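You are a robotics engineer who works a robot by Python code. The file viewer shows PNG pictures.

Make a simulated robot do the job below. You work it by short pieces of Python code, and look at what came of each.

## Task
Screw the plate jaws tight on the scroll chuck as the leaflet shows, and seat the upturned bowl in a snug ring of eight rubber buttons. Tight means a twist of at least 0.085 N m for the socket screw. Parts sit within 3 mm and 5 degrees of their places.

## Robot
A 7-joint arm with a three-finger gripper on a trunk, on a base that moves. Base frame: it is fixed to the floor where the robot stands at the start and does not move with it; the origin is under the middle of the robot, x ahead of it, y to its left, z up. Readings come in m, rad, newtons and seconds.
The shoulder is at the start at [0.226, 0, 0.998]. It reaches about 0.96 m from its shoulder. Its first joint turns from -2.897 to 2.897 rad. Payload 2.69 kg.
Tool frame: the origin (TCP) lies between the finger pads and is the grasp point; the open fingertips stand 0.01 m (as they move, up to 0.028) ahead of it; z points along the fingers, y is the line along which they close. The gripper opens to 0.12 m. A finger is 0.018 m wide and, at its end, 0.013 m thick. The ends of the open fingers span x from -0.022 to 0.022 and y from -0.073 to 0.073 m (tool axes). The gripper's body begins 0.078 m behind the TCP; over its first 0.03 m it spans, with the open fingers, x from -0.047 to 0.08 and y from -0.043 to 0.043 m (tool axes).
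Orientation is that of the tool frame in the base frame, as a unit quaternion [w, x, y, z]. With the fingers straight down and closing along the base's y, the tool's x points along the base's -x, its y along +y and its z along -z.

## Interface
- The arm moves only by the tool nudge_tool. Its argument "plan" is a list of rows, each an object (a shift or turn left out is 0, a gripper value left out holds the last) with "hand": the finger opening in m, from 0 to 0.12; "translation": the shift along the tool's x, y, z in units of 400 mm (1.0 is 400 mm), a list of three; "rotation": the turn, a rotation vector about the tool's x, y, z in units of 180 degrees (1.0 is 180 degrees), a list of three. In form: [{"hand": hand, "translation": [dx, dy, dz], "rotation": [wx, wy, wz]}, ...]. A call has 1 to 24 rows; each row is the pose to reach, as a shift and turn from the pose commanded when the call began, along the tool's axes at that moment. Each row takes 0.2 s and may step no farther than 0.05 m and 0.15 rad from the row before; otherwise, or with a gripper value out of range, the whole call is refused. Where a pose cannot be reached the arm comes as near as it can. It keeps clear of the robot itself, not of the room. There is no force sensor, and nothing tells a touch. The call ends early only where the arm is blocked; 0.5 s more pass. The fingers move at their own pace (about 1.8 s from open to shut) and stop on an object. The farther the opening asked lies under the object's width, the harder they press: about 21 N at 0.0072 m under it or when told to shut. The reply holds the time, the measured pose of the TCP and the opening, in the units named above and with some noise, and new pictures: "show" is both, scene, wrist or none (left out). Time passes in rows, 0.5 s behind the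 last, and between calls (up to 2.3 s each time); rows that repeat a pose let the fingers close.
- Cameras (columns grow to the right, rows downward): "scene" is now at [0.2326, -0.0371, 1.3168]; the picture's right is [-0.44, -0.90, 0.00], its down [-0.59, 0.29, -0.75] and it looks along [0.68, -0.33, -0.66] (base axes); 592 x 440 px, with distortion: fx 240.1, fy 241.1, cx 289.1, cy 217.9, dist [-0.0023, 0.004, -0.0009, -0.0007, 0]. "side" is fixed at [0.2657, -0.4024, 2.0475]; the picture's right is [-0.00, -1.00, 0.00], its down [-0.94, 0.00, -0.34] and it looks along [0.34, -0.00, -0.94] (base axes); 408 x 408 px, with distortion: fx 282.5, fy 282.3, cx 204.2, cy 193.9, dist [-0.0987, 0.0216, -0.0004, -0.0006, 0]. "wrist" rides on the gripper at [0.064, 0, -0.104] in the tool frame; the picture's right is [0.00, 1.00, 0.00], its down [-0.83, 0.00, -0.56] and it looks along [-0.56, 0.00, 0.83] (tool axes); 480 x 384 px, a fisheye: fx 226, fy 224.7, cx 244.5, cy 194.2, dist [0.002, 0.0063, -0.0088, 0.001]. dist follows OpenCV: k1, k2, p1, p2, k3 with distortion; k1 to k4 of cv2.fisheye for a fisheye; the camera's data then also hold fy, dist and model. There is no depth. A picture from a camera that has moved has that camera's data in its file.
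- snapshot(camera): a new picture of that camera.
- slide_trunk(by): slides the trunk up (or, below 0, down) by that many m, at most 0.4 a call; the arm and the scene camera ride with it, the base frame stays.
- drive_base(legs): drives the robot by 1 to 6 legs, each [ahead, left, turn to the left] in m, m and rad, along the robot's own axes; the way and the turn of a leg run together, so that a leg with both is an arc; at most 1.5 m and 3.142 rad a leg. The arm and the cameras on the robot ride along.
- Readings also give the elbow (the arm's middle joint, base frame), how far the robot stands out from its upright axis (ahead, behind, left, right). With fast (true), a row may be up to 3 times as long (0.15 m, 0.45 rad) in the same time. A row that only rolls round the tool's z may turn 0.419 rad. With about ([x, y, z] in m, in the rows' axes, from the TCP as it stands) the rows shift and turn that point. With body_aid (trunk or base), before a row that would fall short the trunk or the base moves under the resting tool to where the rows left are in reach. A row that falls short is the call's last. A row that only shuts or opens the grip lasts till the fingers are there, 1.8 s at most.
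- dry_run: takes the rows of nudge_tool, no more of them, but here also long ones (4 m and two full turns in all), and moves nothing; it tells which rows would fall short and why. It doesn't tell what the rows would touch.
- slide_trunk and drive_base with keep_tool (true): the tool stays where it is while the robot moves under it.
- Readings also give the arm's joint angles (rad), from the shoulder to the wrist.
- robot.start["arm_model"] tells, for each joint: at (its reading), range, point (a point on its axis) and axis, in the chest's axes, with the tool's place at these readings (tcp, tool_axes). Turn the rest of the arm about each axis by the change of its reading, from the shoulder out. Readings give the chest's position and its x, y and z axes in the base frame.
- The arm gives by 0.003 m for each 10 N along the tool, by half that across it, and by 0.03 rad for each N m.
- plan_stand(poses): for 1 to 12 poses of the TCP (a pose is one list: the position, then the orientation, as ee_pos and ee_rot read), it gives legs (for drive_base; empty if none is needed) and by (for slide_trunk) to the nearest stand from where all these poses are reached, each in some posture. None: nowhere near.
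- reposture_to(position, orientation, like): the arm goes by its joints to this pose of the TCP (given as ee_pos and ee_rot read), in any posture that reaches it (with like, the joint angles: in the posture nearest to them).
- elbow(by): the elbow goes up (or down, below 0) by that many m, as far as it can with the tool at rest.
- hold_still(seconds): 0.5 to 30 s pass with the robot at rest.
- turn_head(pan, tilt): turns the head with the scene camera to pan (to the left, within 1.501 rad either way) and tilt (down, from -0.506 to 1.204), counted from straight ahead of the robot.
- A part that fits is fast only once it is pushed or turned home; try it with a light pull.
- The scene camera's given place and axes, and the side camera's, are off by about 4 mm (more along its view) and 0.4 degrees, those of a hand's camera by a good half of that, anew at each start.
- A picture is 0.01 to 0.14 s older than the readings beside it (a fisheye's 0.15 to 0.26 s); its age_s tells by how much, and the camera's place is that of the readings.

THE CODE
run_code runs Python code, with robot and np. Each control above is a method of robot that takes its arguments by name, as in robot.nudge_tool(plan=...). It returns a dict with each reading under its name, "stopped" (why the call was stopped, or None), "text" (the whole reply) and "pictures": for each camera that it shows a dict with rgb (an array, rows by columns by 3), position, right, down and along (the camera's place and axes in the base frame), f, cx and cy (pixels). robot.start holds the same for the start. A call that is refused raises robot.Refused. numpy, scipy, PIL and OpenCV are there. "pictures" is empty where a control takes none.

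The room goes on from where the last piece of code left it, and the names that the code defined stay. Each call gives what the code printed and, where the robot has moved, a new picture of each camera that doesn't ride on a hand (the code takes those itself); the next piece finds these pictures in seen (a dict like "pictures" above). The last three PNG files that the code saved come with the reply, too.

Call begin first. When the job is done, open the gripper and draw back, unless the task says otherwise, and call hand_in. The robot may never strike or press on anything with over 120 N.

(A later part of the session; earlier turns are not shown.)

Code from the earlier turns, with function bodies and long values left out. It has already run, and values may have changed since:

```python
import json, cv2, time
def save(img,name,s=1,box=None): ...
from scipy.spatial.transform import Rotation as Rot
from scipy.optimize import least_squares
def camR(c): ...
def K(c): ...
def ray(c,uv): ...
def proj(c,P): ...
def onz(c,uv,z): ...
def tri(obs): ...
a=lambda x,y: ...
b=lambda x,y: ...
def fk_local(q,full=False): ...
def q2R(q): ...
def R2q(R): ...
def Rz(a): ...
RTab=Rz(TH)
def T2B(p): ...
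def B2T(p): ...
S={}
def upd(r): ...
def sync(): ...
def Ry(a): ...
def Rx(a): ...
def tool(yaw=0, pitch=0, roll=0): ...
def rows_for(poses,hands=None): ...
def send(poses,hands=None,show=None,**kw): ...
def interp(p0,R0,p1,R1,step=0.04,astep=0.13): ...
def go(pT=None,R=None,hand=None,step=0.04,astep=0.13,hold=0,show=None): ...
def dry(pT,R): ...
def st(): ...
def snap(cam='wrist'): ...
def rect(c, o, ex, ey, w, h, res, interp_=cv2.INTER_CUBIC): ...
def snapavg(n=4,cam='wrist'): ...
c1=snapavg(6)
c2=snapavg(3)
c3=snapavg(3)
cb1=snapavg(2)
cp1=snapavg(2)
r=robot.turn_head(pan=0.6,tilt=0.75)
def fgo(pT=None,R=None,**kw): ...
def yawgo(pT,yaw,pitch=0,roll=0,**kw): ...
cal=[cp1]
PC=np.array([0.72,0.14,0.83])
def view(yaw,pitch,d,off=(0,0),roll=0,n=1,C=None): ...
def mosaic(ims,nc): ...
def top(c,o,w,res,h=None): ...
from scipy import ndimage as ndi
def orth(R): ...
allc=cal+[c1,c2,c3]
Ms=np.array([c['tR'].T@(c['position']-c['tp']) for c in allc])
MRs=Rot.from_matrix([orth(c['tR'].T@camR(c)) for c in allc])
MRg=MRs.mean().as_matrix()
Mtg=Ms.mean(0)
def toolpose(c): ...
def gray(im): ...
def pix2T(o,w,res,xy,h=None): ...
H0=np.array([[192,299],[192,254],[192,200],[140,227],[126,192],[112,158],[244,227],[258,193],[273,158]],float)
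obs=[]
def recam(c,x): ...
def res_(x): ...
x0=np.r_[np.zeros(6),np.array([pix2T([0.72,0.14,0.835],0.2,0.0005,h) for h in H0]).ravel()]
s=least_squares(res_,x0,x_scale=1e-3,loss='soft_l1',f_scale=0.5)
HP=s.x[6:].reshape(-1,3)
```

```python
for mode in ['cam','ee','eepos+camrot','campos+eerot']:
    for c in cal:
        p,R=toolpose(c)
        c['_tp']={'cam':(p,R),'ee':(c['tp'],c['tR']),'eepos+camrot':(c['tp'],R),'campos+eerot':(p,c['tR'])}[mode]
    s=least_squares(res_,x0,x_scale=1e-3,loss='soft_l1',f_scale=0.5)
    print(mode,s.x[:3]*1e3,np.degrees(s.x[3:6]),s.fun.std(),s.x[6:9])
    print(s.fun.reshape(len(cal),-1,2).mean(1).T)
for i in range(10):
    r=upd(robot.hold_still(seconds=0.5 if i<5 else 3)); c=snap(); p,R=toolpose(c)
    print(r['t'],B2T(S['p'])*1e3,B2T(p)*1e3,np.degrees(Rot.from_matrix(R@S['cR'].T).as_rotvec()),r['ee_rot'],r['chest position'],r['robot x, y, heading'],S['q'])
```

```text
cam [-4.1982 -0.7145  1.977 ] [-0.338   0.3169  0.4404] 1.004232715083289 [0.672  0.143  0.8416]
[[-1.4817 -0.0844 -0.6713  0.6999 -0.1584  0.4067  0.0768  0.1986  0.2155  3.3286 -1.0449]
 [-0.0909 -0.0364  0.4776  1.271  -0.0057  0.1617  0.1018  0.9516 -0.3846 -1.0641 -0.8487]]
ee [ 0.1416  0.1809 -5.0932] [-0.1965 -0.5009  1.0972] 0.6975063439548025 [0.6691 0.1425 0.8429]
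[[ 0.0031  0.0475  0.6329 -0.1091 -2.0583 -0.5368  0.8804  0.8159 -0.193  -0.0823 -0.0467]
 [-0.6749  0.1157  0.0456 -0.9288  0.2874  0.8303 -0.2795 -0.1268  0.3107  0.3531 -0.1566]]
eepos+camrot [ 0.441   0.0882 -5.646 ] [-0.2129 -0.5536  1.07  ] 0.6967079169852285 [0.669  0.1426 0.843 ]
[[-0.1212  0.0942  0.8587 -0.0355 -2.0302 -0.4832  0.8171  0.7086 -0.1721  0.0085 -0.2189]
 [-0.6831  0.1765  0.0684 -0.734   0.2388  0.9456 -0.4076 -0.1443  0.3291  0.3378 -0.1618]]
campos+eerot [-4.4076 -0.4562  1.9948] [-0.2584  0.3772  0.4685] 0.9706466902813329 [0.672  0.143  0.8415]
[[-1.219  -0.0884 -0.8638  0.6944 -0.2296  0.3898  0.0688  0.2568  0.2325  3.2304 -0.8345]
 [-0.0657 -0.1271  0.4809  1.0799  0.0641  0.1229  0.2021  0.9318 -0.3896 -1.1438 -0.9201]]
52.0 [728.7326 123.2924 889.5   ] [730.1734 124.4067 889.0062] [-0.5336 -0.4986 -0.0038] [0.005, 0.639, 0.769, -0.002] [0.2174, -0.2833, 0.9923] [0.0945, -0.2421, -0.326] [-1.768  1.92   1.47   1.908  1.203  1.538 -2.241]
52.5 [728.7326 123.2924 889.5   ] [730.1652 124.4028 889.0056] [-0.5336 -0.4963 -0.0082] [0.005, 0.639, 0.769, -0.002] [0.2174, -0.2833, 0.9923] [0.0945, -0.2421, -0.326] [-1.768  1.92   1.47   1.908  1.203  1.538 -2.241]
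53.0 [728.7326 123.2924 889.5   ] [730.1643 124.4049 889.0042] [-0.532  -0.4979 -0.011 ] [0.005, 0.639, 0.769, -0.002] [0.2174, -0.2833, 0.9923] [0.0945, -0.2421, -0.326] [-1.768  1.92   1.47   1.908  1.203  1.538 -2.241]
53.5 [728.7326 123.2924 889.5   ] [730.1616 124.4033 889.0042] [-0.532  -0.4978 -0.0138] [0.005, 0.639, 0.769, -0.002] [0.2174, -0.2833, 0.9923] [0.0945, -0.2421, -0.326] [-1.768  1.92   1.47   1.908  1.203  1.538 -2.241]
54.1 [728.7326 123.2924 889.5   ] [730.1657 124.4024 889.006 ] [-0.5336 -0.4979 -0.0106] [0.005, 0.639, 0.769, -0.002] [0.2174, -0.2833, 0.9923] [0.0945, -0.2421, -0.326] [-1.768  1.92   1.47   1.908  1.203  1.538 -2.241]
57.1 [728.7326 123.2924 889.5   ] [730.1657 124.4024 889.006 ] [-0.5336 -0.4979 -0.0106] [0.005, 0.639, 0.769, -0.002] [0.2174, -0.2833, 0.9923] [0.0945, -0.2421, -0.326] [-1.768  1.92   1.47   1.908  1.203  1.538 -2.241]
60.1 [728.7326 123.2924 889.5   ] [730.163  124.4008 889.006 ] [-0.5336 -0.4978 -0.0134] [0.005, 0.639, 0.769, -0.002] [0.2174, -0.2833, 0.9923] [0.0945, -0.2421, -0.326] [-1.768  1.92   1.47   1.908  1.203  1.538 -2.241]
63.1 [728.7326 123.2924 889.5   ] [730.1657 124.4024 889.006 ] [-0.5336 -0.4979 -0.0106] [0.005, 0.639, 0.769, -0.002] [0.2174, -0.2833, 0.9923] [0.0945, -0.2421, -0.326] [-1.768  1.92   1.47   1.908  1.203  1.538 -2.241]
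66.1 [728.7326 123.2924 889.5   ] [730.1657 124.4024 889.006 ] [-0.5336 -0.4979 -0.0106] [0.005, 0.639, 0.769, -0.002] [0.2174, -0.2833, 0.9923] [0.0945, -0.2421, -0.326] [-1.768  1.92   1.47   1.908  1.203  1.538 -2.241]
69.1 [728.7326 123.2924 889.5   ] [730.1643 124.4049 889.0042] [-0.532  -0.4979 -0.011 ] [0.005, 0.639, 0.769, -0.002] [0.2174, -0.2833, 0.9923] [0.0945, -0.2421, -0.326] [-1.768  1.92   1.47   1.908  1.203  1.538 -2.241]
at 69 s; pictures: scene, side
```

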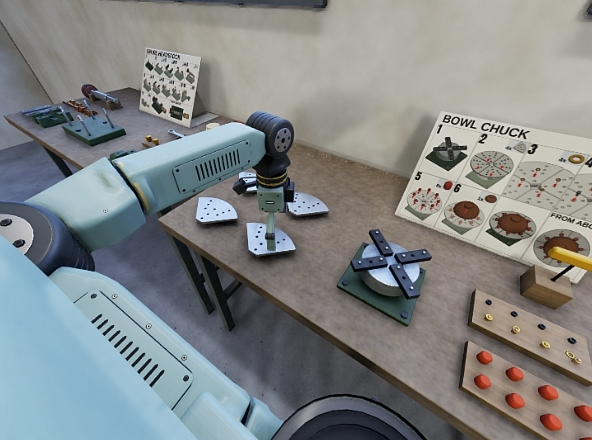

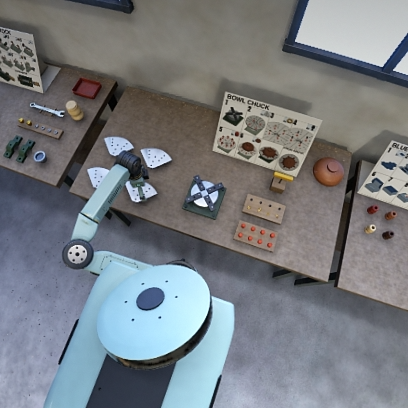

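```python
# camera as (position, R) in TABLE frame from now on
def mkcam(c,pT,RT):
    d=dict(c); d['position']=T2B(pT); d['right'],d['down'],d['along']=(RTab@RT).T; return d
def camT(c): return B2T(c['position']),orth(RTab.T@camR(c))
def projT(c,P): return proj(c,np.array(P,float)@RTab.T)
def onzT(c,uv,z): return B2T(onz(c,uv,z))
def samp(img,uv,order=1):
    if img.ndim==2: return ndi.map_coordinates(img,[uv[...,1],uv[...,0]],order=order,mode='nearest')
    return np.stack([samp(img[...,k],uv,order) for k in range(img.shape[2])],-1)
def pert(c,x,about):
    p,R=camT(c); dR=Rot.from_rotvec(x[3:6]).as_matrix()
    return mkcam(c,about+dR@(p-about)+x[:3],dR@R)
def pnp(c,P,uv,prior_rot=None,fs=0.4):
    ab=P.mean(0)
    def f(x):
        r=(projT(pert(c,x,ab),P)-uv).ravel()
        return r if prior_rot is None else np.r_[r,x[3:6]/prior_rot]
    s=least_squares(f,np.zeros(6),x_scale=1e-3,loss='soft_l1',f_scale=fs)
    return pert(c,s.x,ab),s
calv=[]
for i,c in enumerate(cal):
    c.pop('_tp',None)
    cc,s=pnp(c,HP,np.array([uv for ii,j,uv in obs if ii==i])); calv.append(cc)
    print(s.x[:3]*1e3,np.degrees(s.x[3:]),s.fun.std())
ims=[top(c,[0.72,0.1425,HP[:,2].mean()],0.18,0.00015,0.12) for c in calv]
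save(np.median(ims,0).astype(np.uint8),'a.png')
def hp(g,s1,s2): return ndi.gaussian_filter(g,s1)-ndi.gaussian_filter(g,s2)
ims=[top(c,[0.76,0.14,0.815],0.4,0.001) for c in calv]
save(mosaic([np.dstack([np.clip(128+15*hp(gray(i),1,5),0,255).astype(np.uint8)]*3) for i in ims],4),'b.png')
```

```text
[ 3.883   0.0084 -2.7354] [ 0.0399  0.3828 -0.453 ] 0.08001896327810781
[ 3.0279  1.4574 -2.0259] [ 0.2969 -0.2719 -0.5775] 0.16284068719411607
[ 2.7601  1.2418 -4.1537] [-1.4608  0.2022 -0.3327] 0.12405407862989491
[ 0.736   4.2589 -2.3105] [ 0.5667  0.8192 -0.3674] 0.16759440712688994
[-1.4916  3.2376 -2.5237] [ 0.111   0.7677 -0.4271] 0.13784912028426097
[-2.5414  3.5319 -1.6022] [-0.0531  0.4823 -0.2864] 0.1589020950888495
[-3.017   1.2135 -1.7457] [-1.2842 -1.3733  0.0228] 0.5093786005607102
[-3.1008 -1.7091 -0.8151] [-1.47    1.7988 -0.3394] 0.26858920839029193
[-1.2924 -1.3387 -3.8864] [-0.7378 -0.0999 -0.7386] 0.08433815154497419
[ 1.5227 -3.194  -3.199 ] [-0.1978 -0.     -0.5457] 0.15176331944173765
[ 0.7106 -2.8005 -2.419 ] [-0.8328 -0.0199 -0.3537] 0.13806953784917939
at 69 s; pictures: a.png, b.png
```

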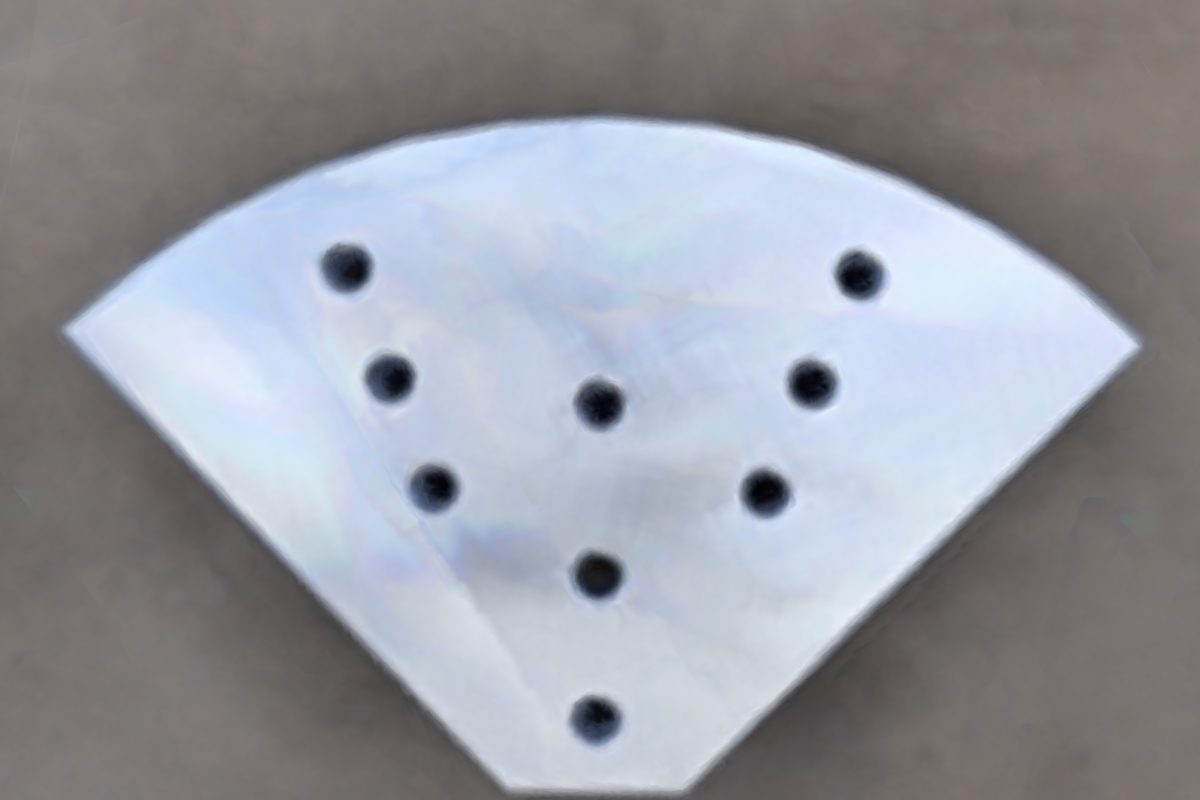

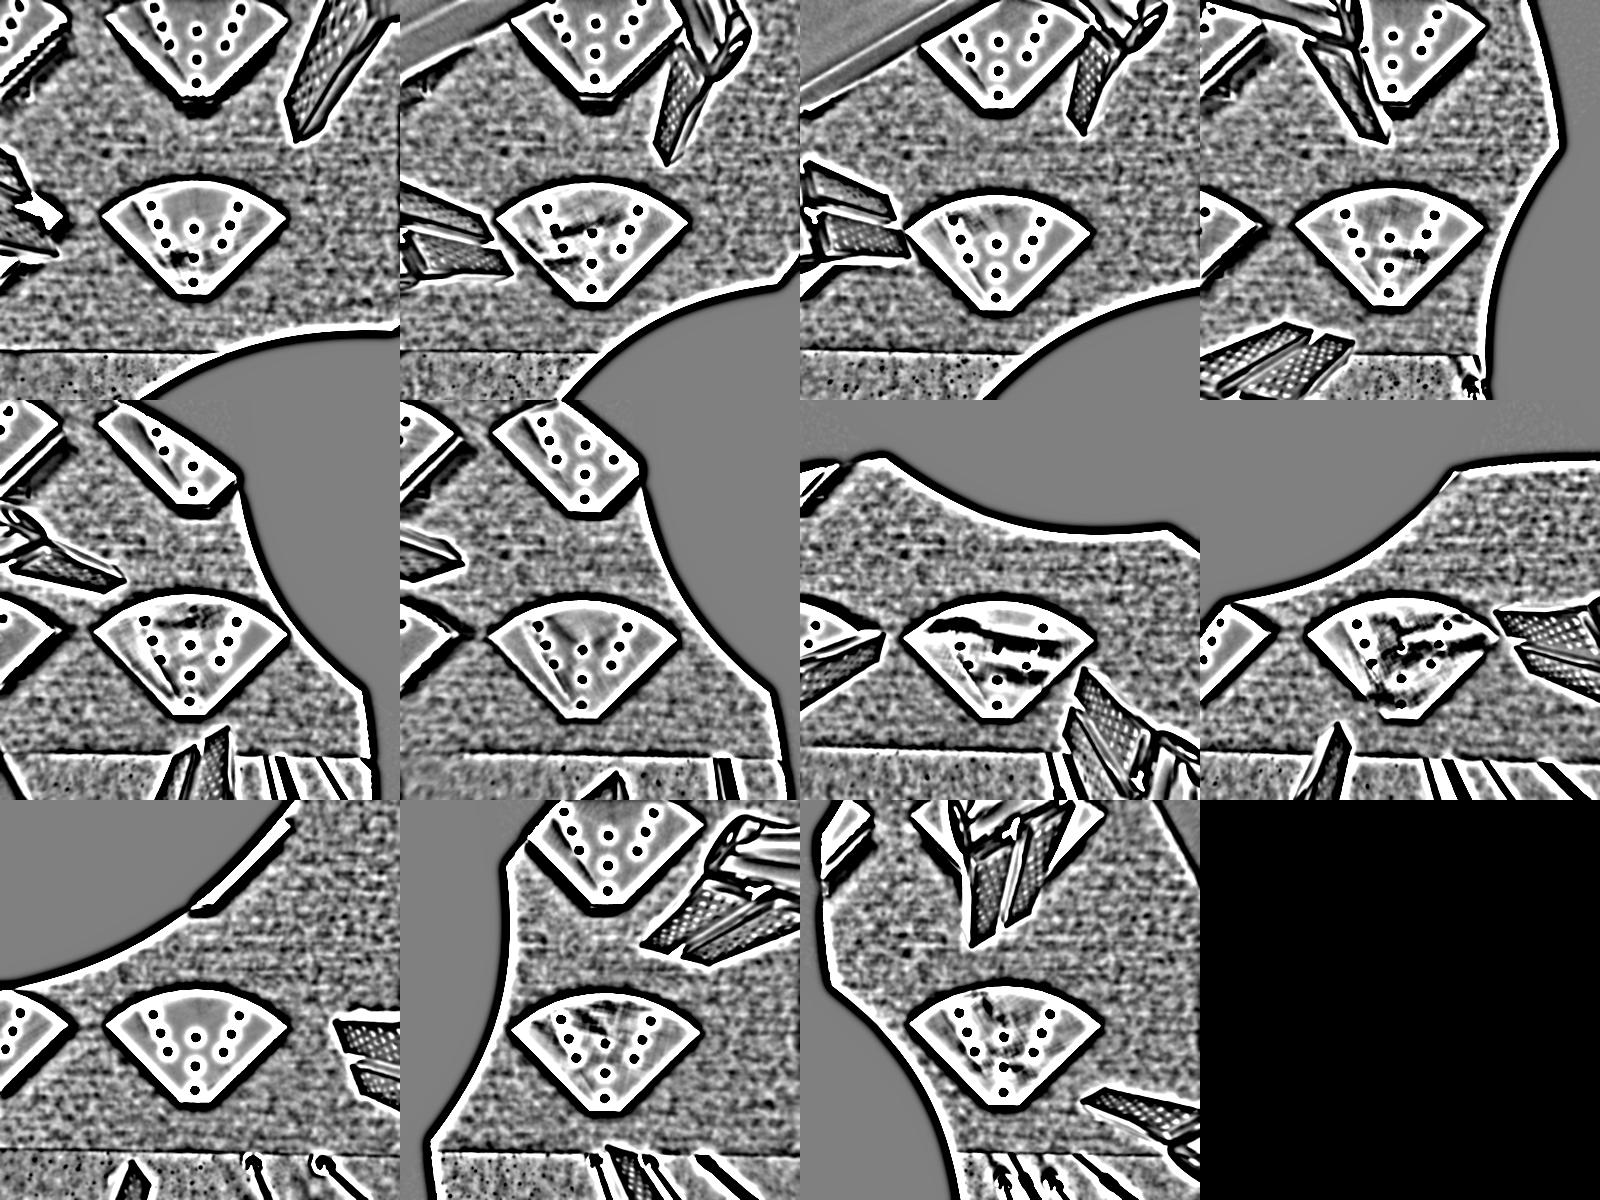

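```python
def V(p,yaw,pitch=0,roll=0):
    fgo(p,tool(yaw,pitch,roll),hold=3); cal.append(snapavg(1))
V([0.74,0.13,0.98],240,0)
V([0.80,0.20,0.96],180,-25)
V([0.80,0.22,0.92],120,0,20)
V([0.84,0.12,0.92],90,30)
V([0.80,0.05,0.92],90,-25)
V([0.85,0.02,0.92],30,30)
V([0.76,0.0,0.90],30,0,-20)
V([0.76,0.0,1.0],0,0)
i_ch=len(cal)
PCH=np.array([0.79,-0.147,0.89])
for args in [(0,0,0.05,(0.02,0)),(0,25,0.08,(0.01,0)),(45,0,0.05,(0.02,0)),(90,0,0.05,(0.02,0)),(90,-20,0.09,(0.03,0)),(135,0,0.05,(0.02,0)),(180,0,0.05,(0.02,0)),(180,-20,0.10,(0.03,0)),(225,0,0.05,(0.02,0)),(270,0,0.05,(0.02,0)),(270,25,0.08,(0.02,0))]:
    cal.append(view(*args,C=PCH))
st()
i_bd=len(cal)
V([0.80,-0.30,1.0],200,0)
V([0.79,-0.40,0.92],180,0)
V([0.80,-0.40,0.90],90,0)
V([0.80,-0.40,0.95],90,25)
V([0.77,-0.41,0.93],45,-15)
V([0.78,-0.41,0.92],0,0)
V([0.78,-0.41,0.93],-45,15)
V([0.78,-0.33,1.0],0,0)
st()
save(mosaic([c['rgb'][::-1,::-1] for c in cal[11:27]],4),'a.png',0.8)
save(mosaic([c['rgb'][::-1,::-1] for c in cal[27:]],4),'b.png',0.8)
```

```text
T [ 0.7907 -0.1294  0.9723] cmd [ 0.79   -0.1313  0.971 ] rot err deg [ 0.1418 -0.0192 -0.3023] w 0.1201 q [-1.365  1.723  1.161  1.946  0.925  1.609 -2.279] t 106.8
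T [ 0.7812 -0.3288  0.9987] cmd [ 0.78 -0.33  1.  ] rot err deg [-0.1129 -0.0194  0.111 ] w 0.1201 q [-0.71   1.929  1.157  1.92   1.079  1.803  1.801] t 124.4
at 124 s; pictures: scene, side, a.png, b.png
```

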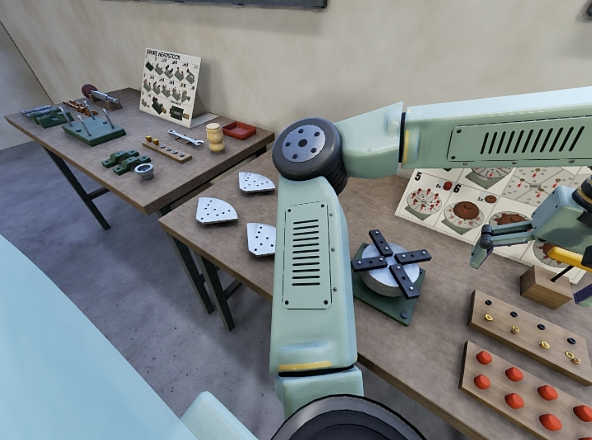

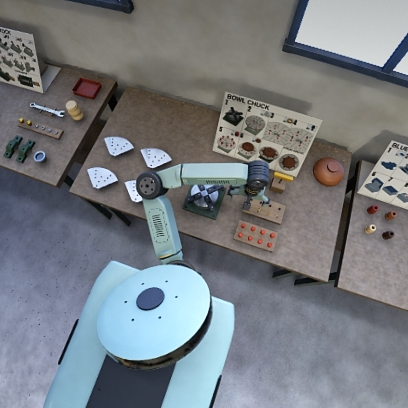

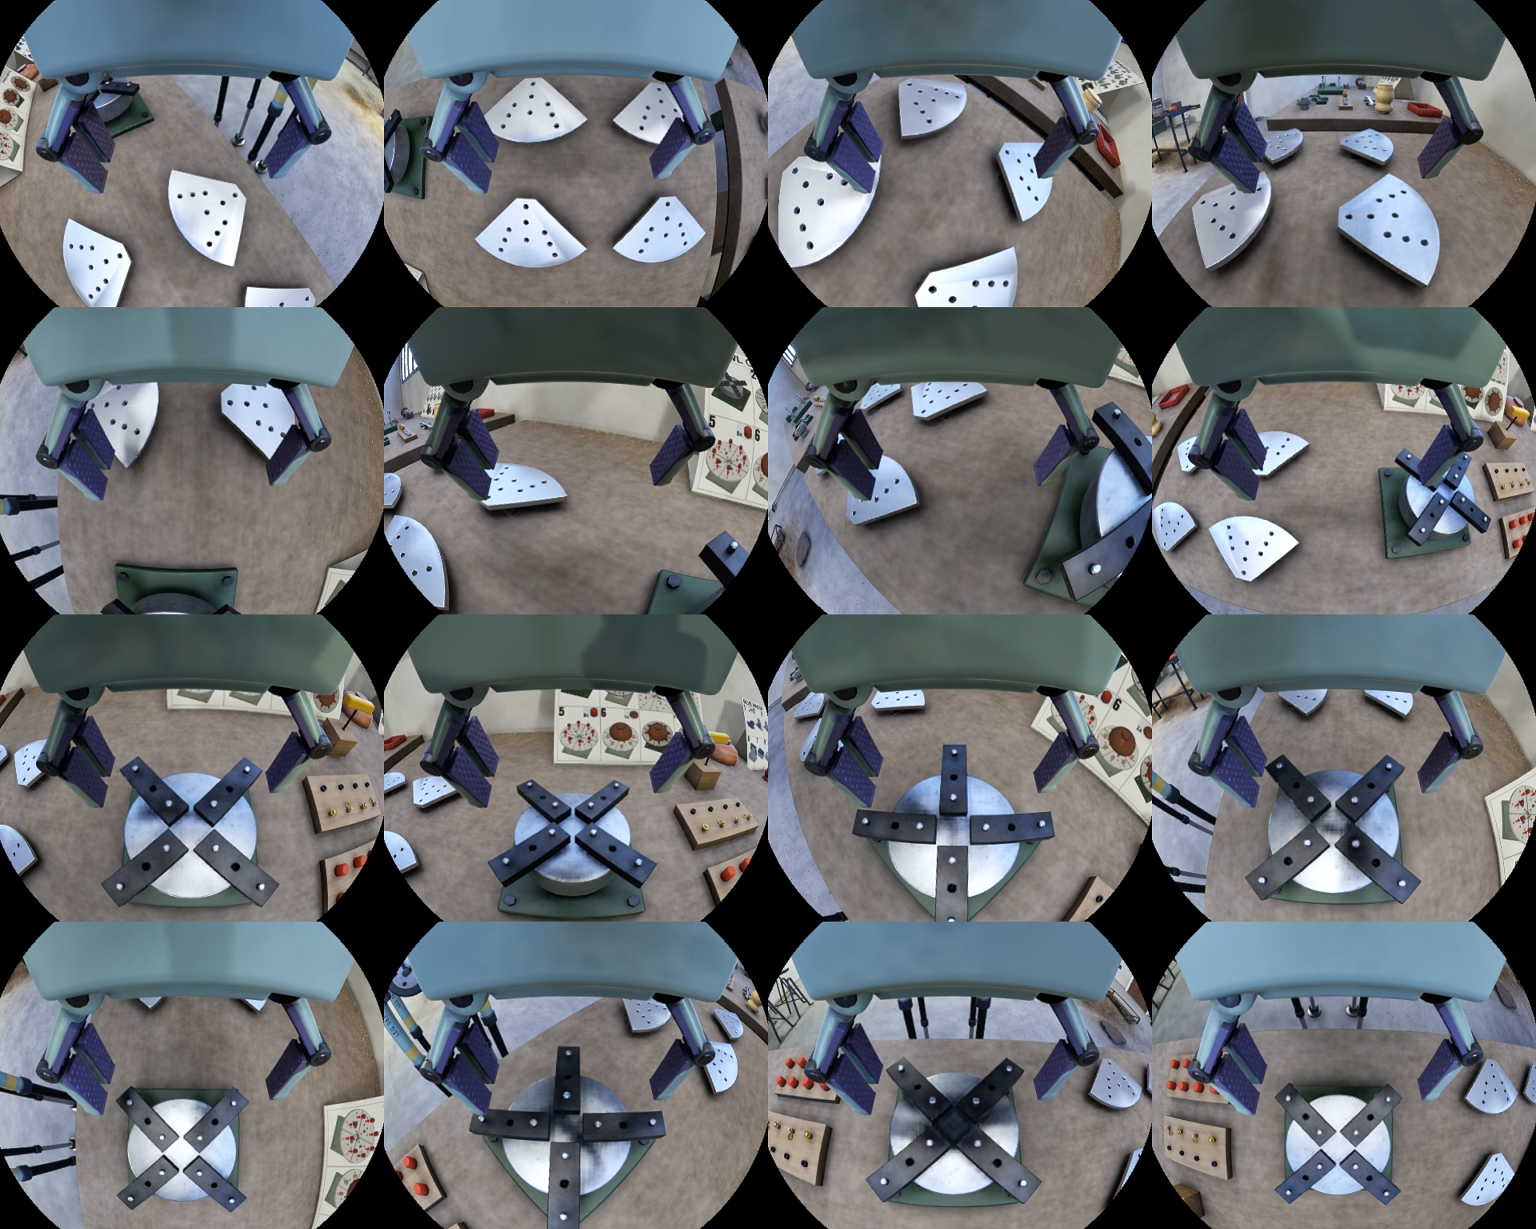

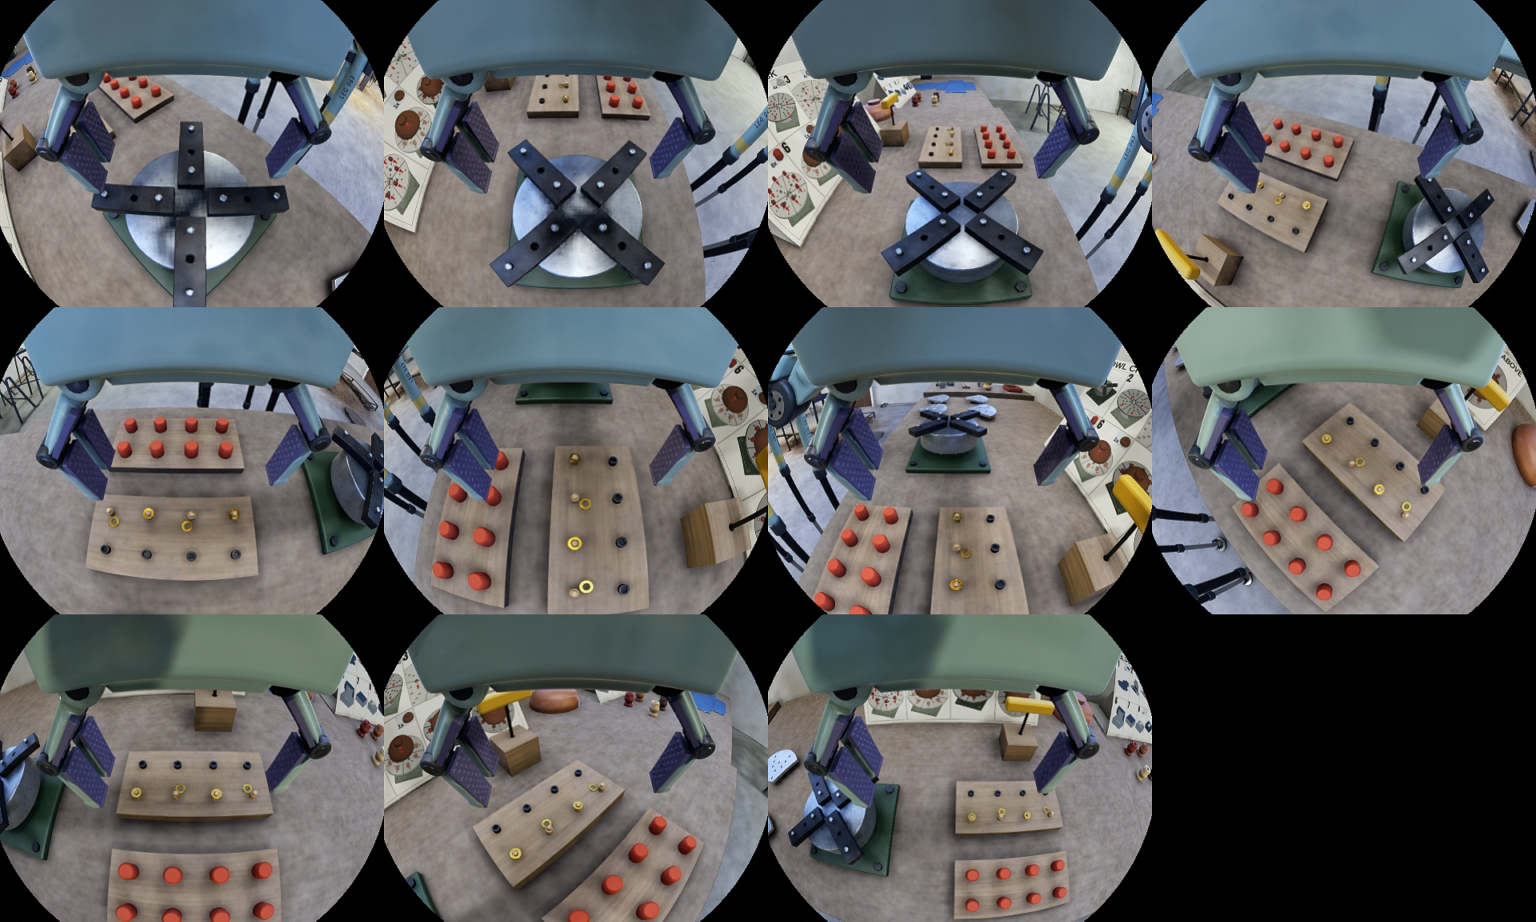

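```python
import pickle
cal+= [c1,c2,c3]
poly=np.array([(0,0),(1440,0),(1440,150),(1260,310),(1190,310),(1250,470),(1245,540),(1170,560),(1085,680),(1005,680),(985,590),(1085,435),(1040,310),(1000,305),(410,305),(350,365),(445,530),(415,640),(395,735),(320,725),(200,615),(125,570),(160,470),(210,310),(160,305),(0,150)])/3
GM=np.ones((384,480),np.uint8); cv2.fillPoly(GM,[np.round(poly).astype(np.int32)],0); GM=GM[::-1,::-1].copy()
mx=np.max([gray(c['rgb']) for c in cal],0); CIRC=ndi.binary_erosion(ndi.binary_fill_holes(mx>25),iterations=4); GM&=CIRC.astype(np.uint8)
RES=0.001; U0,V0_=0.60,-0.80; NU,NV=680,1300
GU,GV=np.meshgrid(U0+np.arange(NU)*RES,V0_+np.arange(NV)*RES,indexing='ij')
def ortho(c,z,mask=GM):
    P=np.stack([GU,GV,np.full_like(GU,z)],-1).reshape(-1,3)
    uv=projT(c,P).reshape(NU,NV,2).astype(np.float32)
    p,R=camT(c); d=np.linalg.norm(P-p,axis=1).reshape(NU,NV)
    foot=d*d/(p[2]-z)/226   # m per px along the worst direction
    rgb=cv2.remap(c['rgb'].astype(np.float32),uv[...,0],uv[...,1],cv2.INTER_CUBIC)
    m=cv2.remap(mask,uv[...,0],uv[...,1],cv2.INTER_NEAREST)>0
    g=np.log(np.maximum(rgb.mean(2),5))
    e=np.abs(cv2.GaussianBlur(g,(0,0),1)-cv2.GaussianBlur(g,(0,0),3))
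    bad=(e>0.06)|~m|(foot>0.0028)|(GU<0.617)
    bad=cv2.dilate(bad.astype(np.uint8),np.ones((7,7),np.uint8))>0
    w=(~bad).astype(np.float32)
    h=cv2.GaussianBlur(g*w,(0,0),1.1)/(cv2.GaussianBlur(w,(0,0),1.1)+1e-4)-cv2.GaussianBlur(g*w,(0,0),4)/(cv2.GaussianBlur(w,(0,0),4)+1e-4)
    return (h*w).astype(np.float32),~bad,foot
def ncc(A,B,i,j,h,sr):
    t=A[i-h:i+h+1,j-h:j+h+1]; s=B[i-h-sr:i+h+sr+1,j-h-sr:j+h+sr+1]
    if s.shape!=(2*(h+sr)+1,)*2: return None
    r=cv2.matchTemplate(s,t,cv2.TM_CCOEFF_NORMED); k=np.unravel_index(r.argmax(),r.shape)
    if min(k)==0 or max(k)==2*sr: return None
    q=r[k[0]-1:k[0]+2,k[1]-1:k[1]+2].astype(float)
    g=np.array([q[2,1]-q[0,1],q[1,2]-q[1,0]])/2
    H=np.array([[q[2,1]+q[0,1]-2*q[1,1],(q[2,2]+q[0,0]-q[0,2]-q[2,0])/4],[0,q[1,2]+q[1,0]-2*q[1,1]]]); H[1,0]=H[0,1]
    if np.linalg.det(H)<=1e-6: return None
    d=-np.linalg.solve(H,g)
    if np.abs(d).max()>1: return None
    return k[0]-sr+d[0],k[1]-sr+d[1],r.max()
def track(cams,z,sr,h=14,stp=24,thr=0.6):
    O=[ortho(c,z) for c in cams]
    ok=[cv2.erode(o[1].astype(np.uint8),np.ones((2*h+1,2*h+1),np.uint8))>0 for o in O]
    pts=[];ob=[]
    for i in range(h+sr+2,NU-h-sr-2,stp):
        for j in range(h+sr+2,NV-h-sr-2,stp):
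            vs=[k for k in range(len(cams)) if ok[k][i,j]]
            if len(vs)<2: continue
            vs.sort(key=lambda k:O[k][2][i,j]); best=[]
            for ref in vs[:2]:
                l=[(ref,0,0)]
                for k in vs:
                    if k==ref: continue
                    m=ncc(O[ref][0],O[k][0],i,j,h,sr)
                    if m and m[2]>thr: l.append((k,m[0],m[1]))
                if len(l)>len(best): best=l
            if len(best)<3: continue
            n=len(pts); pts.append([U0+i*RES,V0_+j*RES])
            for k,di,dj in best: ob.append((k,n,*projT(cams[k],[U0+(i+di)*RES,V0_+(j+dj)*RES,z])))
    return np.array(pts),np.array(ob)
for c in cal: c.pop('_tp',None)
he0=np.r_[-0.002,-0.0003,-0.001,np.radians([-0.27,-0.1,0.75])]
cams=[recam(c,he0) for c in cal]
t0=time.time(); ZT=0.815
pts,ob=track(cams,ZT,9); print(len(pts),len(ob),time.time()-t0,np.bincount(ob[:,0].astype(int)))
```

```text
296 2177 12.471742153167725 [ 59  49  52  39  23  29  49  35  58  35  48  71  57  27  28  84  48  56 116  78  41  84  71  97  61  39  75  69  41  45  45  44  25  40  50  61  37 101  43
  34  33]
at 124 s; pictures: none, as the robot has not moved
```

```python
from scipy.sparse import lil_matrix
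KW={k:cal[0][k] for k in ['f','fy','cx','cy','dist']}
def fish(q,kw=None):
    kw=kw or KW
    r=np.hypot(q[...,0],q[...,1]); th=np.arctan2(r,q[...,2]); k=kw['dist']; t2=th*th
    s=th*(1+t2*(k[0]+t2*(k[1]+t2*(k[2]+t2*k[3]))))/np.maximum(r,1e-12)
    return np.stack([kw['cx']+kw['f']*q[...,0]*s,kw['cy']+kw['fy']*q[...,1]*s],-1)
def lm(f,x,sp,iters=12,eps=1e-6,verbose=False):
    from scipy.optimize._numdiff import approx_derivative,group_columns
    from scipy.sparse import csr_matrix
    sp=csr_matrix(sp); gr=group_columns(sp)
    for it in range(iters):
        r=f(x); J=approx_derivative(f,x,method='2-point',abs_step=eps,f0=r,sparsity=(sp,gr))
        w=1/(1+(r/2.5)**2) if it>1 else 1/np.sqrt(1+(r/2.5)**2)
        A=(J.T@J.multiply(w[:,None])).toarray(); dx=-np.linalg.solve(A+1e-9*np.diag(np.diag(A))+1e-9*np.eye(len(x)),J.T@(w*r)); x=x+dx
    return x,f(x),A
def ba(cams,pts,ob,he,zt,intr=False,src='ee'):
    n=len(cams); P0=np.array([camT(c)[0] for c in cams]); R0=np.array([camT(c)[1] for c in cams])
    tp=np.array([B2T(c['tp'] if src=='ee' else toolpose(c)[0]) for c in cal[:n]]); tR=np.array([RTab.T@toolpose(c)[1] for c in cal[:n]])
    ci=ob[:,0].astype(int); pi=ob[:,1].astype(int); G=11
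    def un(x):
        X=x[G:G+6*n].reshape(n,6); return P0+X[:,:3],Rot.from_rotvec(X[:,3:]).as_matrix()@R0,np.c_[x[G+6*n:].reshape(-1,2),np.full(len(pts),x[6])]
    def f(x):
        P,R,Q=un(x); kw=dict(KW); kw['f']+=x[7]; kw['fy']+=x[8]; kw['cx']+=x[9]; kw['cy']+=x[10]
        r1=(fish(np.einsum('ni,nij->nj',Q[pi]-P[ci],R[ci]),kw)-ob[:,2:])/0.15
        Rt=R@(Rot.from_rotvec(x[3:6]).as_matrix()@MRg).T
        r2=(P-Rt@(Mtg+x[:3])-tp)/0.001
        r3=Rot.from_matrix(Rt@tR.transpose(0,2,1)).as_rotvec()/0.003
        return np.r_[r1.ravel(),np.c_[r2,r3].ravel(),x[7:11]/(2 if intr else 1e-3)]
    x=np.r_[he,zt,np.zeros(4+6*n),pts.ravel()]
    sp=lil_matrix((2*len(ob)+6*n+4,len(x)),dtype=int)
    for k in range(len(ob)):
        sp[2*k:2*k+2,6:G]=1; sp[2*k:2*k+2,G+6*ci[k]:G+6*ci[k]+6]=1; sp[2*k:2*k+2,G+6*n+2*pi[k]:G+6*n+2*pi[k]+2]=1
    for k in range(n):
        sp[2*len(ob)+6*k:2*len(ob)+6*k+6,:6]=1; sp[2*len(ob)+6*k:2*len(ob)+6*k+6,G+6*k:G+6*k+6]=1
    sp[-4:,7:11]=1
    x,r,A=lm(f,x,sp); P,R,Q=un(x); sg=np.sqrt(np.diag(np.linalg.inv(A)))
    r1=r[:2*len(ob)]*0.15; rr=r[2*len(ob):-4].reshape(n,6)*[1,1,1,.172,.172,.172]
    print(src,'px mad',1.48*np.median(np.abs(r1)),'he',x[:3]*1e3,np.degrees(x[3:6]),'zt',x[6],'intr',x[7:11],'\n sig',sg[:3]*1e3,np.degrees(sg[3:6]),sg[6:11],'\n pose res std',rr.std(0))
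    return [mkcam(c,p,R_) for c,p,R_ in zip(cams,P,R)],x[:6],x[6],rr
cams2,he,zt,rr=ba(cams,pts,ob,he0,ZT)
for it in range(2):
    pts,ob=track(cams2,zt,3,h=12,stp=18,thr=0.65); print(len(pts),len(ob))
    cams2,he,zt,rr=ba(cams2,pts,ob,he,zt)
print(rr)
_=ba(cams2,pts,ob,he,zt,src='cam')
_=ba(cams2,pts,ob,he,zt,intr=True)
```

```text
ee px mad 0.06422409915345213 he [-1.5824  0.3193 -0.9101] [ 0.1464 -0.2679 -0.1568] zt 0.8192987939531947 intr [ 0.0004 -0.0004  0.      0.    ] 
 sig [0.1822 0.1828 0.6668] [0.0283 0.0286 0.0477] [0.0007 0.001  0.001  0.001  0.001 ] 
 pose res std [0.8184 0.6447 0.6313 0.0974 0.0789 0.0798]
561 4413
ee px mad 0.06891121491328875 he [-1.5982  0.3391 -0.886 ] [ 0.1477 -0.2699 -0.1589] zt 0.8193636034205868 intr [ 0.0009 -0.0008  0.0001  0.0001] 
 sig [0.1801 0.1813 0.6626] [0.0277 0.028  0.0474] [0.0007 0.0011 0.0011 0.001  0.001 ] 
 pose res std [0.8206 0.6372 0.6431 0.0954 0.0824 0.0767]
560 4408
ee px mad 0.06915313046824338 he [-1.5969  0.338  -0.8936] [ 0.1476 -0.2699 -0.1583] zt 0.8193681462707932 intr [ 0.0009 -0.0008  0.0001  0.0001] 
 sig [0.1801 0.1813 0.6628] [0.0278 0.028  0.0474] [0.0007 0.0011 0.0011 0.001  0.001 ] 
 pose res std [0.8202 0.6396 0.6445 0.0956 0.0824 0.0766]
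[[-0.0302 -0.3665  0.0594 -0.1246  0.0817  0.0297]
 [ 0.6047  0.1261  0.3905 -0.1142  0.1207  0.083 ]
 [ 0.1663  1.5442  1.0369 -0.1394  0.1375 -0.0719]
 [ 0.3005 -0.5597 -0.1575 -0.0257 -0.0398  0.065 ]
 [ 1.3893  0.9175 -0.1718  0.0427  0.0956  0.0299]
 [ 0.2116  0.8612 -0.134   0.1892  0.0812  0.1155]
 [ 0.1066 -0.4246  0.2467  0.0253  0.0134  0.0417]
 [ 0.4694 -0.112  -0.7839  0.0561  0.096   0.071 ]
 [-0.0514 -0.4774  0.8695  0.062  -0.1262 -0.1419]
 [-0.539  -0.5436 -0.052  -0.0336 -0.0837  0.0142]
 [-0.0019 -0.1526 -0.4011 -0.0368  0.0366  0.1957]
 [ 0.8087  0.8645  0.3634  0.0012  0.0101 -0.1097]
 [ 0.0441  0.4022 -0.8395 -0.0325 -0.089  -0.1368]
 [ 0.4276 -0.147  -1.3061  0.0794 -0.0392  0.0421]
 [ 1.0225 -0.9132  0.4038  0.1533  0.0695  0.1103]
 [-0.3572 -0.4626 -0.5078 -0.2011 -0.0591 -0.0145]
 [-1.3753  1.2752 -1.1731  0.1053  0.0757  0.0036]
 [ 0.1915  0.681   1.2581  0.0674 -0.0589  0.0301]
 [-0.3241  0.1735 -0.2344 -0.0971 -0.0754 -0.0359]
 [-0.2938  0.1998  0.0728  0.1189  0.1163  0.0602]
 [-0.6026 -0.0079 -0.4624  0.1604 -0.2045  0.0036]
 [-0.5353 -0.2336 -0.0211 -0.0305  0.003   0.0797]
 [-0.2384 -0.4968  0.0718  0.1138  0.0725 -0.0893]
 [ 0.1284 -1.4167  0.7045 -0.0613 -0.0175 -0.0272]
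 [-1.3083  0.6004 -0.0209  0.1492 -0.0575  0.0164]
 [-0.8087  0.0066 -0.6021  0.0935  0.0388  0.0108]
 [-0.5266 -0.6104 -0.5765  0.1143 -0.125  -0.122 ]
 [ 0.1259 -1.2146  1.291  -0.0363  0.0793  0.1047]
 [-0.2852  0.5939  1.2844  0.0043  0.0601  0.0414]
 [-0.4835 -0.599   0.7571 -0.0079 -0.0288  0.0103]
 [ 0.0577  0.234  -0.1222 -0.1119 -0.0377 -0.1247]
 [-0.0136  0.7729 -0.1437  0.0929 -0.0179 -0.0407]
 [ 0.5281  0.3039 -0.576  -0.1677  0.0378 -0.11  ]
 [-0.2007 -0.0451 -0.1014  0.0775  0.0997  0.0282]
 [ 0.2372 -0.1333  0.2635  0.0799 -0.0752 -0.027 ]
 [-0.0406  0.9004 -0.5798 -0.0163  0.0126  0.0214]
 [-0.0385  0.0753 -1.0951 -0.0899 -0.1114 -0.0454]
 [ 0.2417 -0.2247  0.4041 -0.0753 -0.0562  0.1164]
 [-0.7497 -0.1314  0.6072 -0.068   0.0926  0.0304]
 [ 3.9722 -0.7505 -0.2752  0.0423 -0.0299 -0.0395]
 [ 0.3903 -0.1665  0.5077  0.0114  0.1417  0.047 ]]
cam px mad 0.06913333932826618 he [-1.8494  0.5953 -0.3115] [ 0.1479 -0.27   -0.1372] zt 0.8186773287920271 intr [ 0.0009 -0.0008  0.0001  0.0001] 
 sig [0.1799 0.1824 0.6545] [0.0277 0.028  0.0478] [0.0007 0.0011 0.0011 0.001  0.001 ] 
 pose res std [0.8551 0.6683 0.5827 0.0945 0.0818 0.0765]
ee px mad 0.06381985410323807 he [-1.778   0.4426 -0.7671] [ 0.0256 -0.2228 -0.2253] zt 0.8192916148728273 intr [ 0.036  -0.1854  0.5963 -0.0788] 
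 sig [0.1823 0.1817 0.6672] [0.0313 0.0302 0.048 ] [0.0007 0.0524 0.0596 0.0717 0.0609] 
 pose res std [0.8277 0.6443 0.6494 0.0907 0.0787 0.0757]
at 124 s; pictures: none, as the robot has not moved
```

```python
def setK(c):
    d=dict(c); d.update(KW); return d
KW0=dict(KW)
def ba2(cams,pts,ob,he,zt,skip=(39,)):
    n=len(cams); P0=np.array([camT(c)[0] for c in cams]); R0=np.array([camT(c)[1] for c in cams])
    tp=np.array([B2T((c['tp']+toolpose(c)[0]-np.array([0.001,0.0009,0]))/2) for c in cal[:n]]); tR=np.array([RTab.T@toolpose(c)[1] for c in cal[:n]])
    wv=np.ones(n); wv[list(skip)]=0.05
    ci=ob[:,0].astype(int); pi=ob[:,1].astype(int); G=13
    def un(x):
        X=x[G:G+6*n].reshape(n,6); return P0+X[:,:3],Rot.from_rotvec(X[:,3:]).as_matrix()@R0,np.c_[x[G+6*n:].reshape(-1,2),np.full(len(pts),x[6])]
    def kw_(x):
        kw=dict(KW); kw['f']+=x[7]; kw['fy']+=x[8]; kw['cx']+=x[9]; kw['cy']+=x[10]; kw['dist']=KW['dist']+np.r_[x[11:13],0,0]; return kw
    def f(x):
        P,R,Q=un(x)
        r1=(fish(np.einsum('ni,nij->nj',Q[pi]-P[ci],R[ci]),kw_(x))-ob[:,2:])/0.09
        Rt=R@(Rot.from_rotvec(x[3:6]).as_matrix()@MRg).T
        r2=(P-Rt@(Mtg+x[:3])-tp)/0.0005
        r3=Rot.from_matrix(Rt@tR.transpose(0,2,1)).as_rotvec()/0.0015
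        return np.r_[r1.ravel(),(np.c_[r2,r3]*wv[:,None]).ravel(),x[7:11]/2,x[11:13]/0.01]
    x=np.r_[he,zt,np.zeros(6+6*n),pts.ravel()]
    sp=lil_matrix((2*len(ob)+6*n+6,len(x)),dtype=int)
    for k in range(len(ob)):
        sp[2*k:2*k+2,6:G]=1; sp[2*k:2*k+2,G+6*ci[k]:G+6*ci[k]+6]=1; sp[2*k:2*k+2,G+6*n+2*pi[k]:G+6*n+2*pi[k]+2]=1
    for k in range(n):
        sp[2*len(ob)+6*k:2*len(ob)+6*k+6,:6]=1; sp[2*len(ob)+6*k:2*len(ob)+6*k+6,G+6*k:G+6*k+6]=1
    sp[-6:,7:13]=1
    x,r,A=lm(f,x,sp); P,R,Q=un(x); sg=np.sqrt(np.diag(np.linalg.inv(A)))
    r1=r[:2*len(ob)]*0.09; rr=r[2*len(ob):-6].reshape(n,6)*[.5,.5,.5,.086,.086,.086]
    print('px mad',1.48*np.median(np.abs(r1)),'he',x[:3]*1e3,np.degrees(x[3:6]),'zt',x[6],'intr',x[7:13],'\n sig',sg[:3]*1e3,np.degrees(sg[3:6]),sg[6:13],'\n pose res std',rr.std(0))
    KW.update(kw_(x))
    return [setK(mkcam(c,p,R_)) for c,p,R_ in zip(cams,P,R)],x[:6],x[6],rr
for it in range(2):
    cams2,he,zt,rr=ba2(cams2,pts,ob,he,zt)
    pts,ob=track(cams2,zt,3,h=12,stp=18,thr=0.65)
cams2,he,zt,rr=ba2(cams2,pts,ob,he,zt)
print(KW)
Mt=Mtg+he[:3]; MR=Rot.from_rotvec(he[3:]).as_matrix()@MRg; ZT=zt
print(Mt,MR)
num=np.zeros((NU,NV),np.float32); den=np.zeros((NU,NV),np.float32)
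def addmap(c,mask=GM):
    global MAP,MAPOK
    h,ok,foot=ortho(c,ZT,mask); w=cv2.GaussianBlur(cv2.erode(ok.astype(np.uint8),np.ones((5,5),np.uint8)).astype(np.float32),(0,0),2)*ok/(foot*1e3)**3
    num[:]+=w*h; den[:]+=w
    MAP=(num/(den+1e-6)).astype(np.float32); MAPOK=den>0.05
for c in cams2: addmap(c)
save(np.dstack([np.clip(128+2500*MAP*MAPOK,0,255).astype(np.uint8)]*3)[::-1,::-1],'a.png')
```

```text
px mad 0.061969447031271156 he [-1.4772  0.5756 -0.5476] [ 0.0301 -0.2593 -0.2267] zt 0.8187912332993472 intr [ 0.4864  0.3645  0.5867 -0.1269 -0.0022  0.0009] 
 sig [0.103  0.0951 0.346 ] [0.0172 0.0168 0.0253] [0.0004 0.0522 0.0626 0.0441 0.0377 0.0002 0.0002] 
 pose res std [0.4313 0.4745 0.4424 0.0832 0.0785 0.0749]
px mad 0.06141746336912263 he [-1.4765  0.578  -0.5318] [ 0.0246 -0.2563 -0.2286] zt 0.8187709635616691 intr [ 0.0038 -0.0015  0.0266 -0.0109 -0.      0.    ] 
 sig [0.1032 0.0951 0.3463] [0.0172 0.0168 0.0253] [0.0004 0.0525 0.0628 0.0441 0.0377 0.0002 0.0002] 
 pose res std [0.4346 0.4749 0.4419 0.0822 0.0784 0.0748]
px mad 0.06169573854854491 he [-1.4765  0.5776 -0.5339] [ 0.0251 -0.2565 -0.2285] zt 0.8187720280526758 intr [ 0.0012  0.001  -0.0021  0.0012 -0.      0.    ] 
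 sig [0.1032 0.0951 0.3463] [0.0172 0.0168 0.0253] [0.0004 0.0525 0.0628 0.0441 0.0377 0.0002 0.0002] 
 pose res std [0.4341 0.4754 0.4421 0.0822 0.0783 0.0748]
{'f': np.float64(226.49135450410537), 'fy': np.float64(225.06392469778868), 'cx': np.float64(245.11114894146752), 'cy': np.float64(194.06339499036207), 'dist': array([-0.0003,  0.0072, -0.0088,  0.001 ])}
[ 0.0618  0.0003 -0.1037] [[ 0.0086 -0.8289 -0.5594]
 [ 1.      0.0069  0.0051]
 [-0.0003 -0.5594  0.8289]]
at 124 s; pictures: a.png
```

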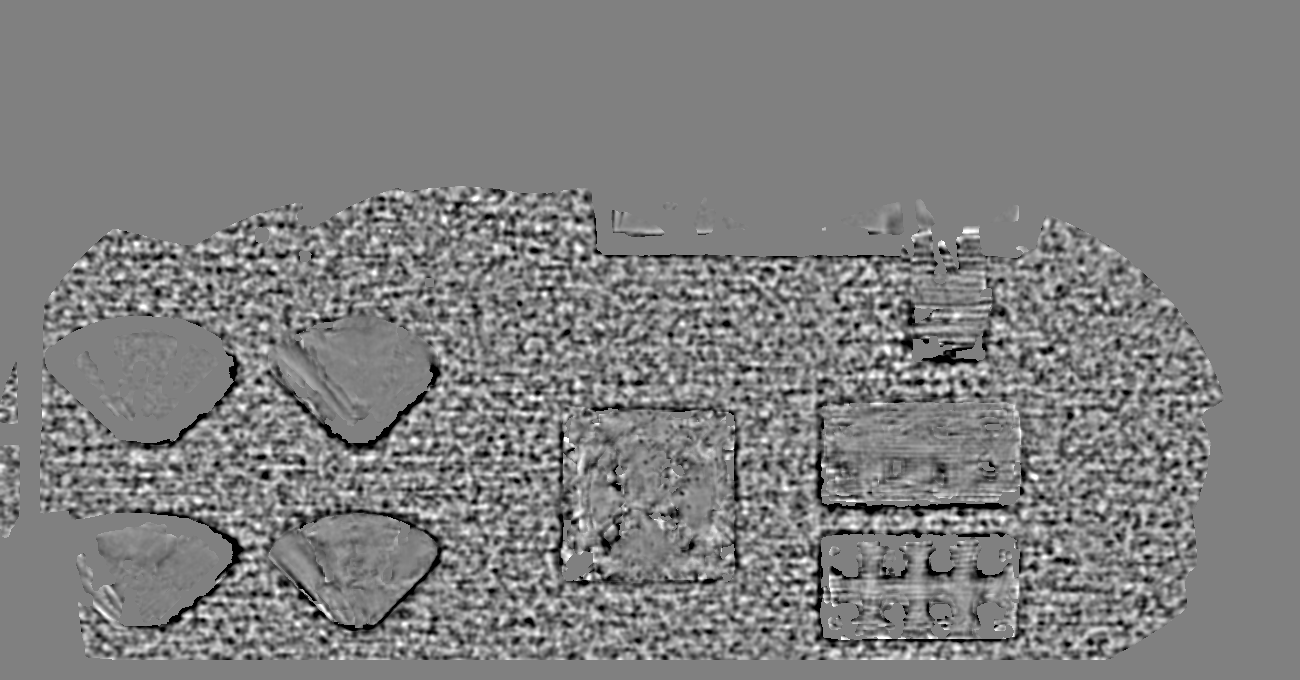

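```python
OBJ=np.zeros((NU,NV),bool)
def box(u0,u1,v0,v1): return (GU>u0)&(GU<u1)&(GV>v0)&(GV<v1)
for bx in [(0.695,0.873,-0.238,-0.06),(0.772,0.88,-0.523,-0.318),(0.636,0.749,-0.523,-0.318),(0.915,1.3,-0.50,-0.40),(1.02,1.3,-0.54,-0.085)]: OBJ|=box(*bx)
for u,v in [(0.64,0.145),(0.825,0.143),(0.64,0.352),(0.825,0.352)]:
    OBJ|=(np.hypot(GU-u,GV-v)<0.135)&(np.abs(GV-v)<(GU-u)+0.012)
def initcam(c):
    p,R=toolpose(c); p=(p-np.array([0.001,0.0009,0])+c['tp'])/2+T2B(S.get('bias',np.zeros(3)))
    d=setK(c); d['position']=p+R@Mt; d['right'],d['down'],d['along']=(R@MR).T; return d
def tcpT(c):
    p,R=camT(c); Rt=R@MR.T; return p-Rt@Mt,Rt
def loc(c,mask=None,verbose=False,h=11,stp=14,sr0=6):
    mask=GM if mask is None else mask
    cc=initcam(c); okm=MAPOK&~OBJ
    for sr in (sr0,2):
        H,ok,foot=ortho(cc,ZT,mask)
        ok=cv2.erode((ok&okm).astype(np.uint8),np.ones((2*h+1,2*h+1),np.uint8))>0
        P=[];uv=[]
        for i in range(20,NU-20,stp):
            for j in range(20,NV-20,stp):
                if not ok[i,j]: continue
                m=ncc(H,MAP,i,j,h,sr)
                if m and m[2]>0.65:
                    P.append([U0+(i+m[0])*RES,V0_+(j+m[1])*RES,ZT]); uv.append([U0+i*RES,V0_+j*RES,ZT])
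        if len(P)<8:
            print('loc: few patches',len(P)); cc['n']=len(P); cc['T'],cc['TR']=tcpT(cc); return cc
        P=np.array(P); uv=projT(cc,np.array(uv)); c0=initcam(c); ab=tcpT(c0)[0]
        f=lambda x:np.r_[(projT(pert(c0,x,ab),P)-uv).ravel()/0.1,x[:3]/0.003,x[3:]/0.003]
        s=least_squares(f,np.zeros(6),x_scale=1e-3,loss='soft_l1',f_scale=2); s=least_squares(f,s.x,x_scale=1e-3,loss='cauchy',f_scale=2.5)
        cc=pert(c0,s.x,ab)
    cc['n']=len(P); cc['sig']=np.sqrt(np.diag(np.linalg.inv(s.jac.T@s.jac))); cc['mad']=0.148*np.median(np.abs(s.fun[:-6]))
    cc['T'],cc['TR']=tcpT(cc); cc['dx']=s.x
    if verbose: print('loc n',len(P),'mad %.3f'%cc['mad'],'d',s.x[:3]*1e3,np.degrees(s.x[3:]),'sig',cc['sig'][:3]*1e3)
    return cc
t0=time.time()
for k in [1,20,25,32,39]:
    cc=loc(cal[k],verbose=True); print((cc['T']-tcpT(cams2[k])[0])*1e3)
print(time.time()-t0)
# plate holes
HP=np.array([B2T(tri([(cams2[i],uv) for i,jj,uv in obs if jj==j and i not in (6,7)])[0]) for j in range(9)]); print(HP)
ims=[top(c,[0.72,0.1425,HP[:,2].mean()],0.18,0.00015,0.12) for c in cams2[:11]]
save(np.median(ims,0).astype(np.uint8),'a.png')
save(mosaic([top(c,[0.79,-0.147,0.895],0.16,0.0004) for c in cams2[i_ch:i_bd]],4),'b.png')
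```

```text
loc n 155 mad 0.062 d [ 0.4336 -0.1007  0.354 ] [-0.1094  0.1164  0.0882] sig [0.0205 0.0272 0.0183]
[0.0168 0.0004 0.0029]
loc n 135 mad 0.069 d [-0.5838 -0.2778  0.1921] [ 0.154  -0.195  -0.0053] sig [0.0514 0.0676 0.0246]
[-0.093   0.0231 -0.043 ]
loc n 146 mad 0.070 d [-0.2536  0.1709  0.0864] [0.0927 0.0593 0.0023] sig [0.0369 0.0459 0.0235]
[-0.0105  0.0397  0.0046]
loc n 84 mad 0.075 d [ 0.4667  0.7973 -0.2628] [-0.0876  0.0494 -0.0633] sig [0.0627 0.0656 0.0562]
[ 0.014   0.0663 -0.0224]
loc n 139 mad 0.041 d [ 4.1032 -0.1733 -0.6628] [ 0.0655 -0.0337 -0.0241] sig [0.0213 0.0356 0.0168]
[ 0.0124 -0.0178  0.0011]
3.5893025398254395
[[0.6704 0.1414 0.842 ]
 [0.6924 0.1413 0.8419]
 [0.7184 0.1413 0.842 ]
 [0.7054 0.1666 0.8418]
 [0.722  0.1734 0.8419]
 [0.7387 0.1802 0.8422]
 [0.7053 0.116  0.8419]
 [0.7219 0.1092 0.8421]
 [0.7386 0.1022 0.8423]]
at 124 s; pictures: a.png, b.png
```

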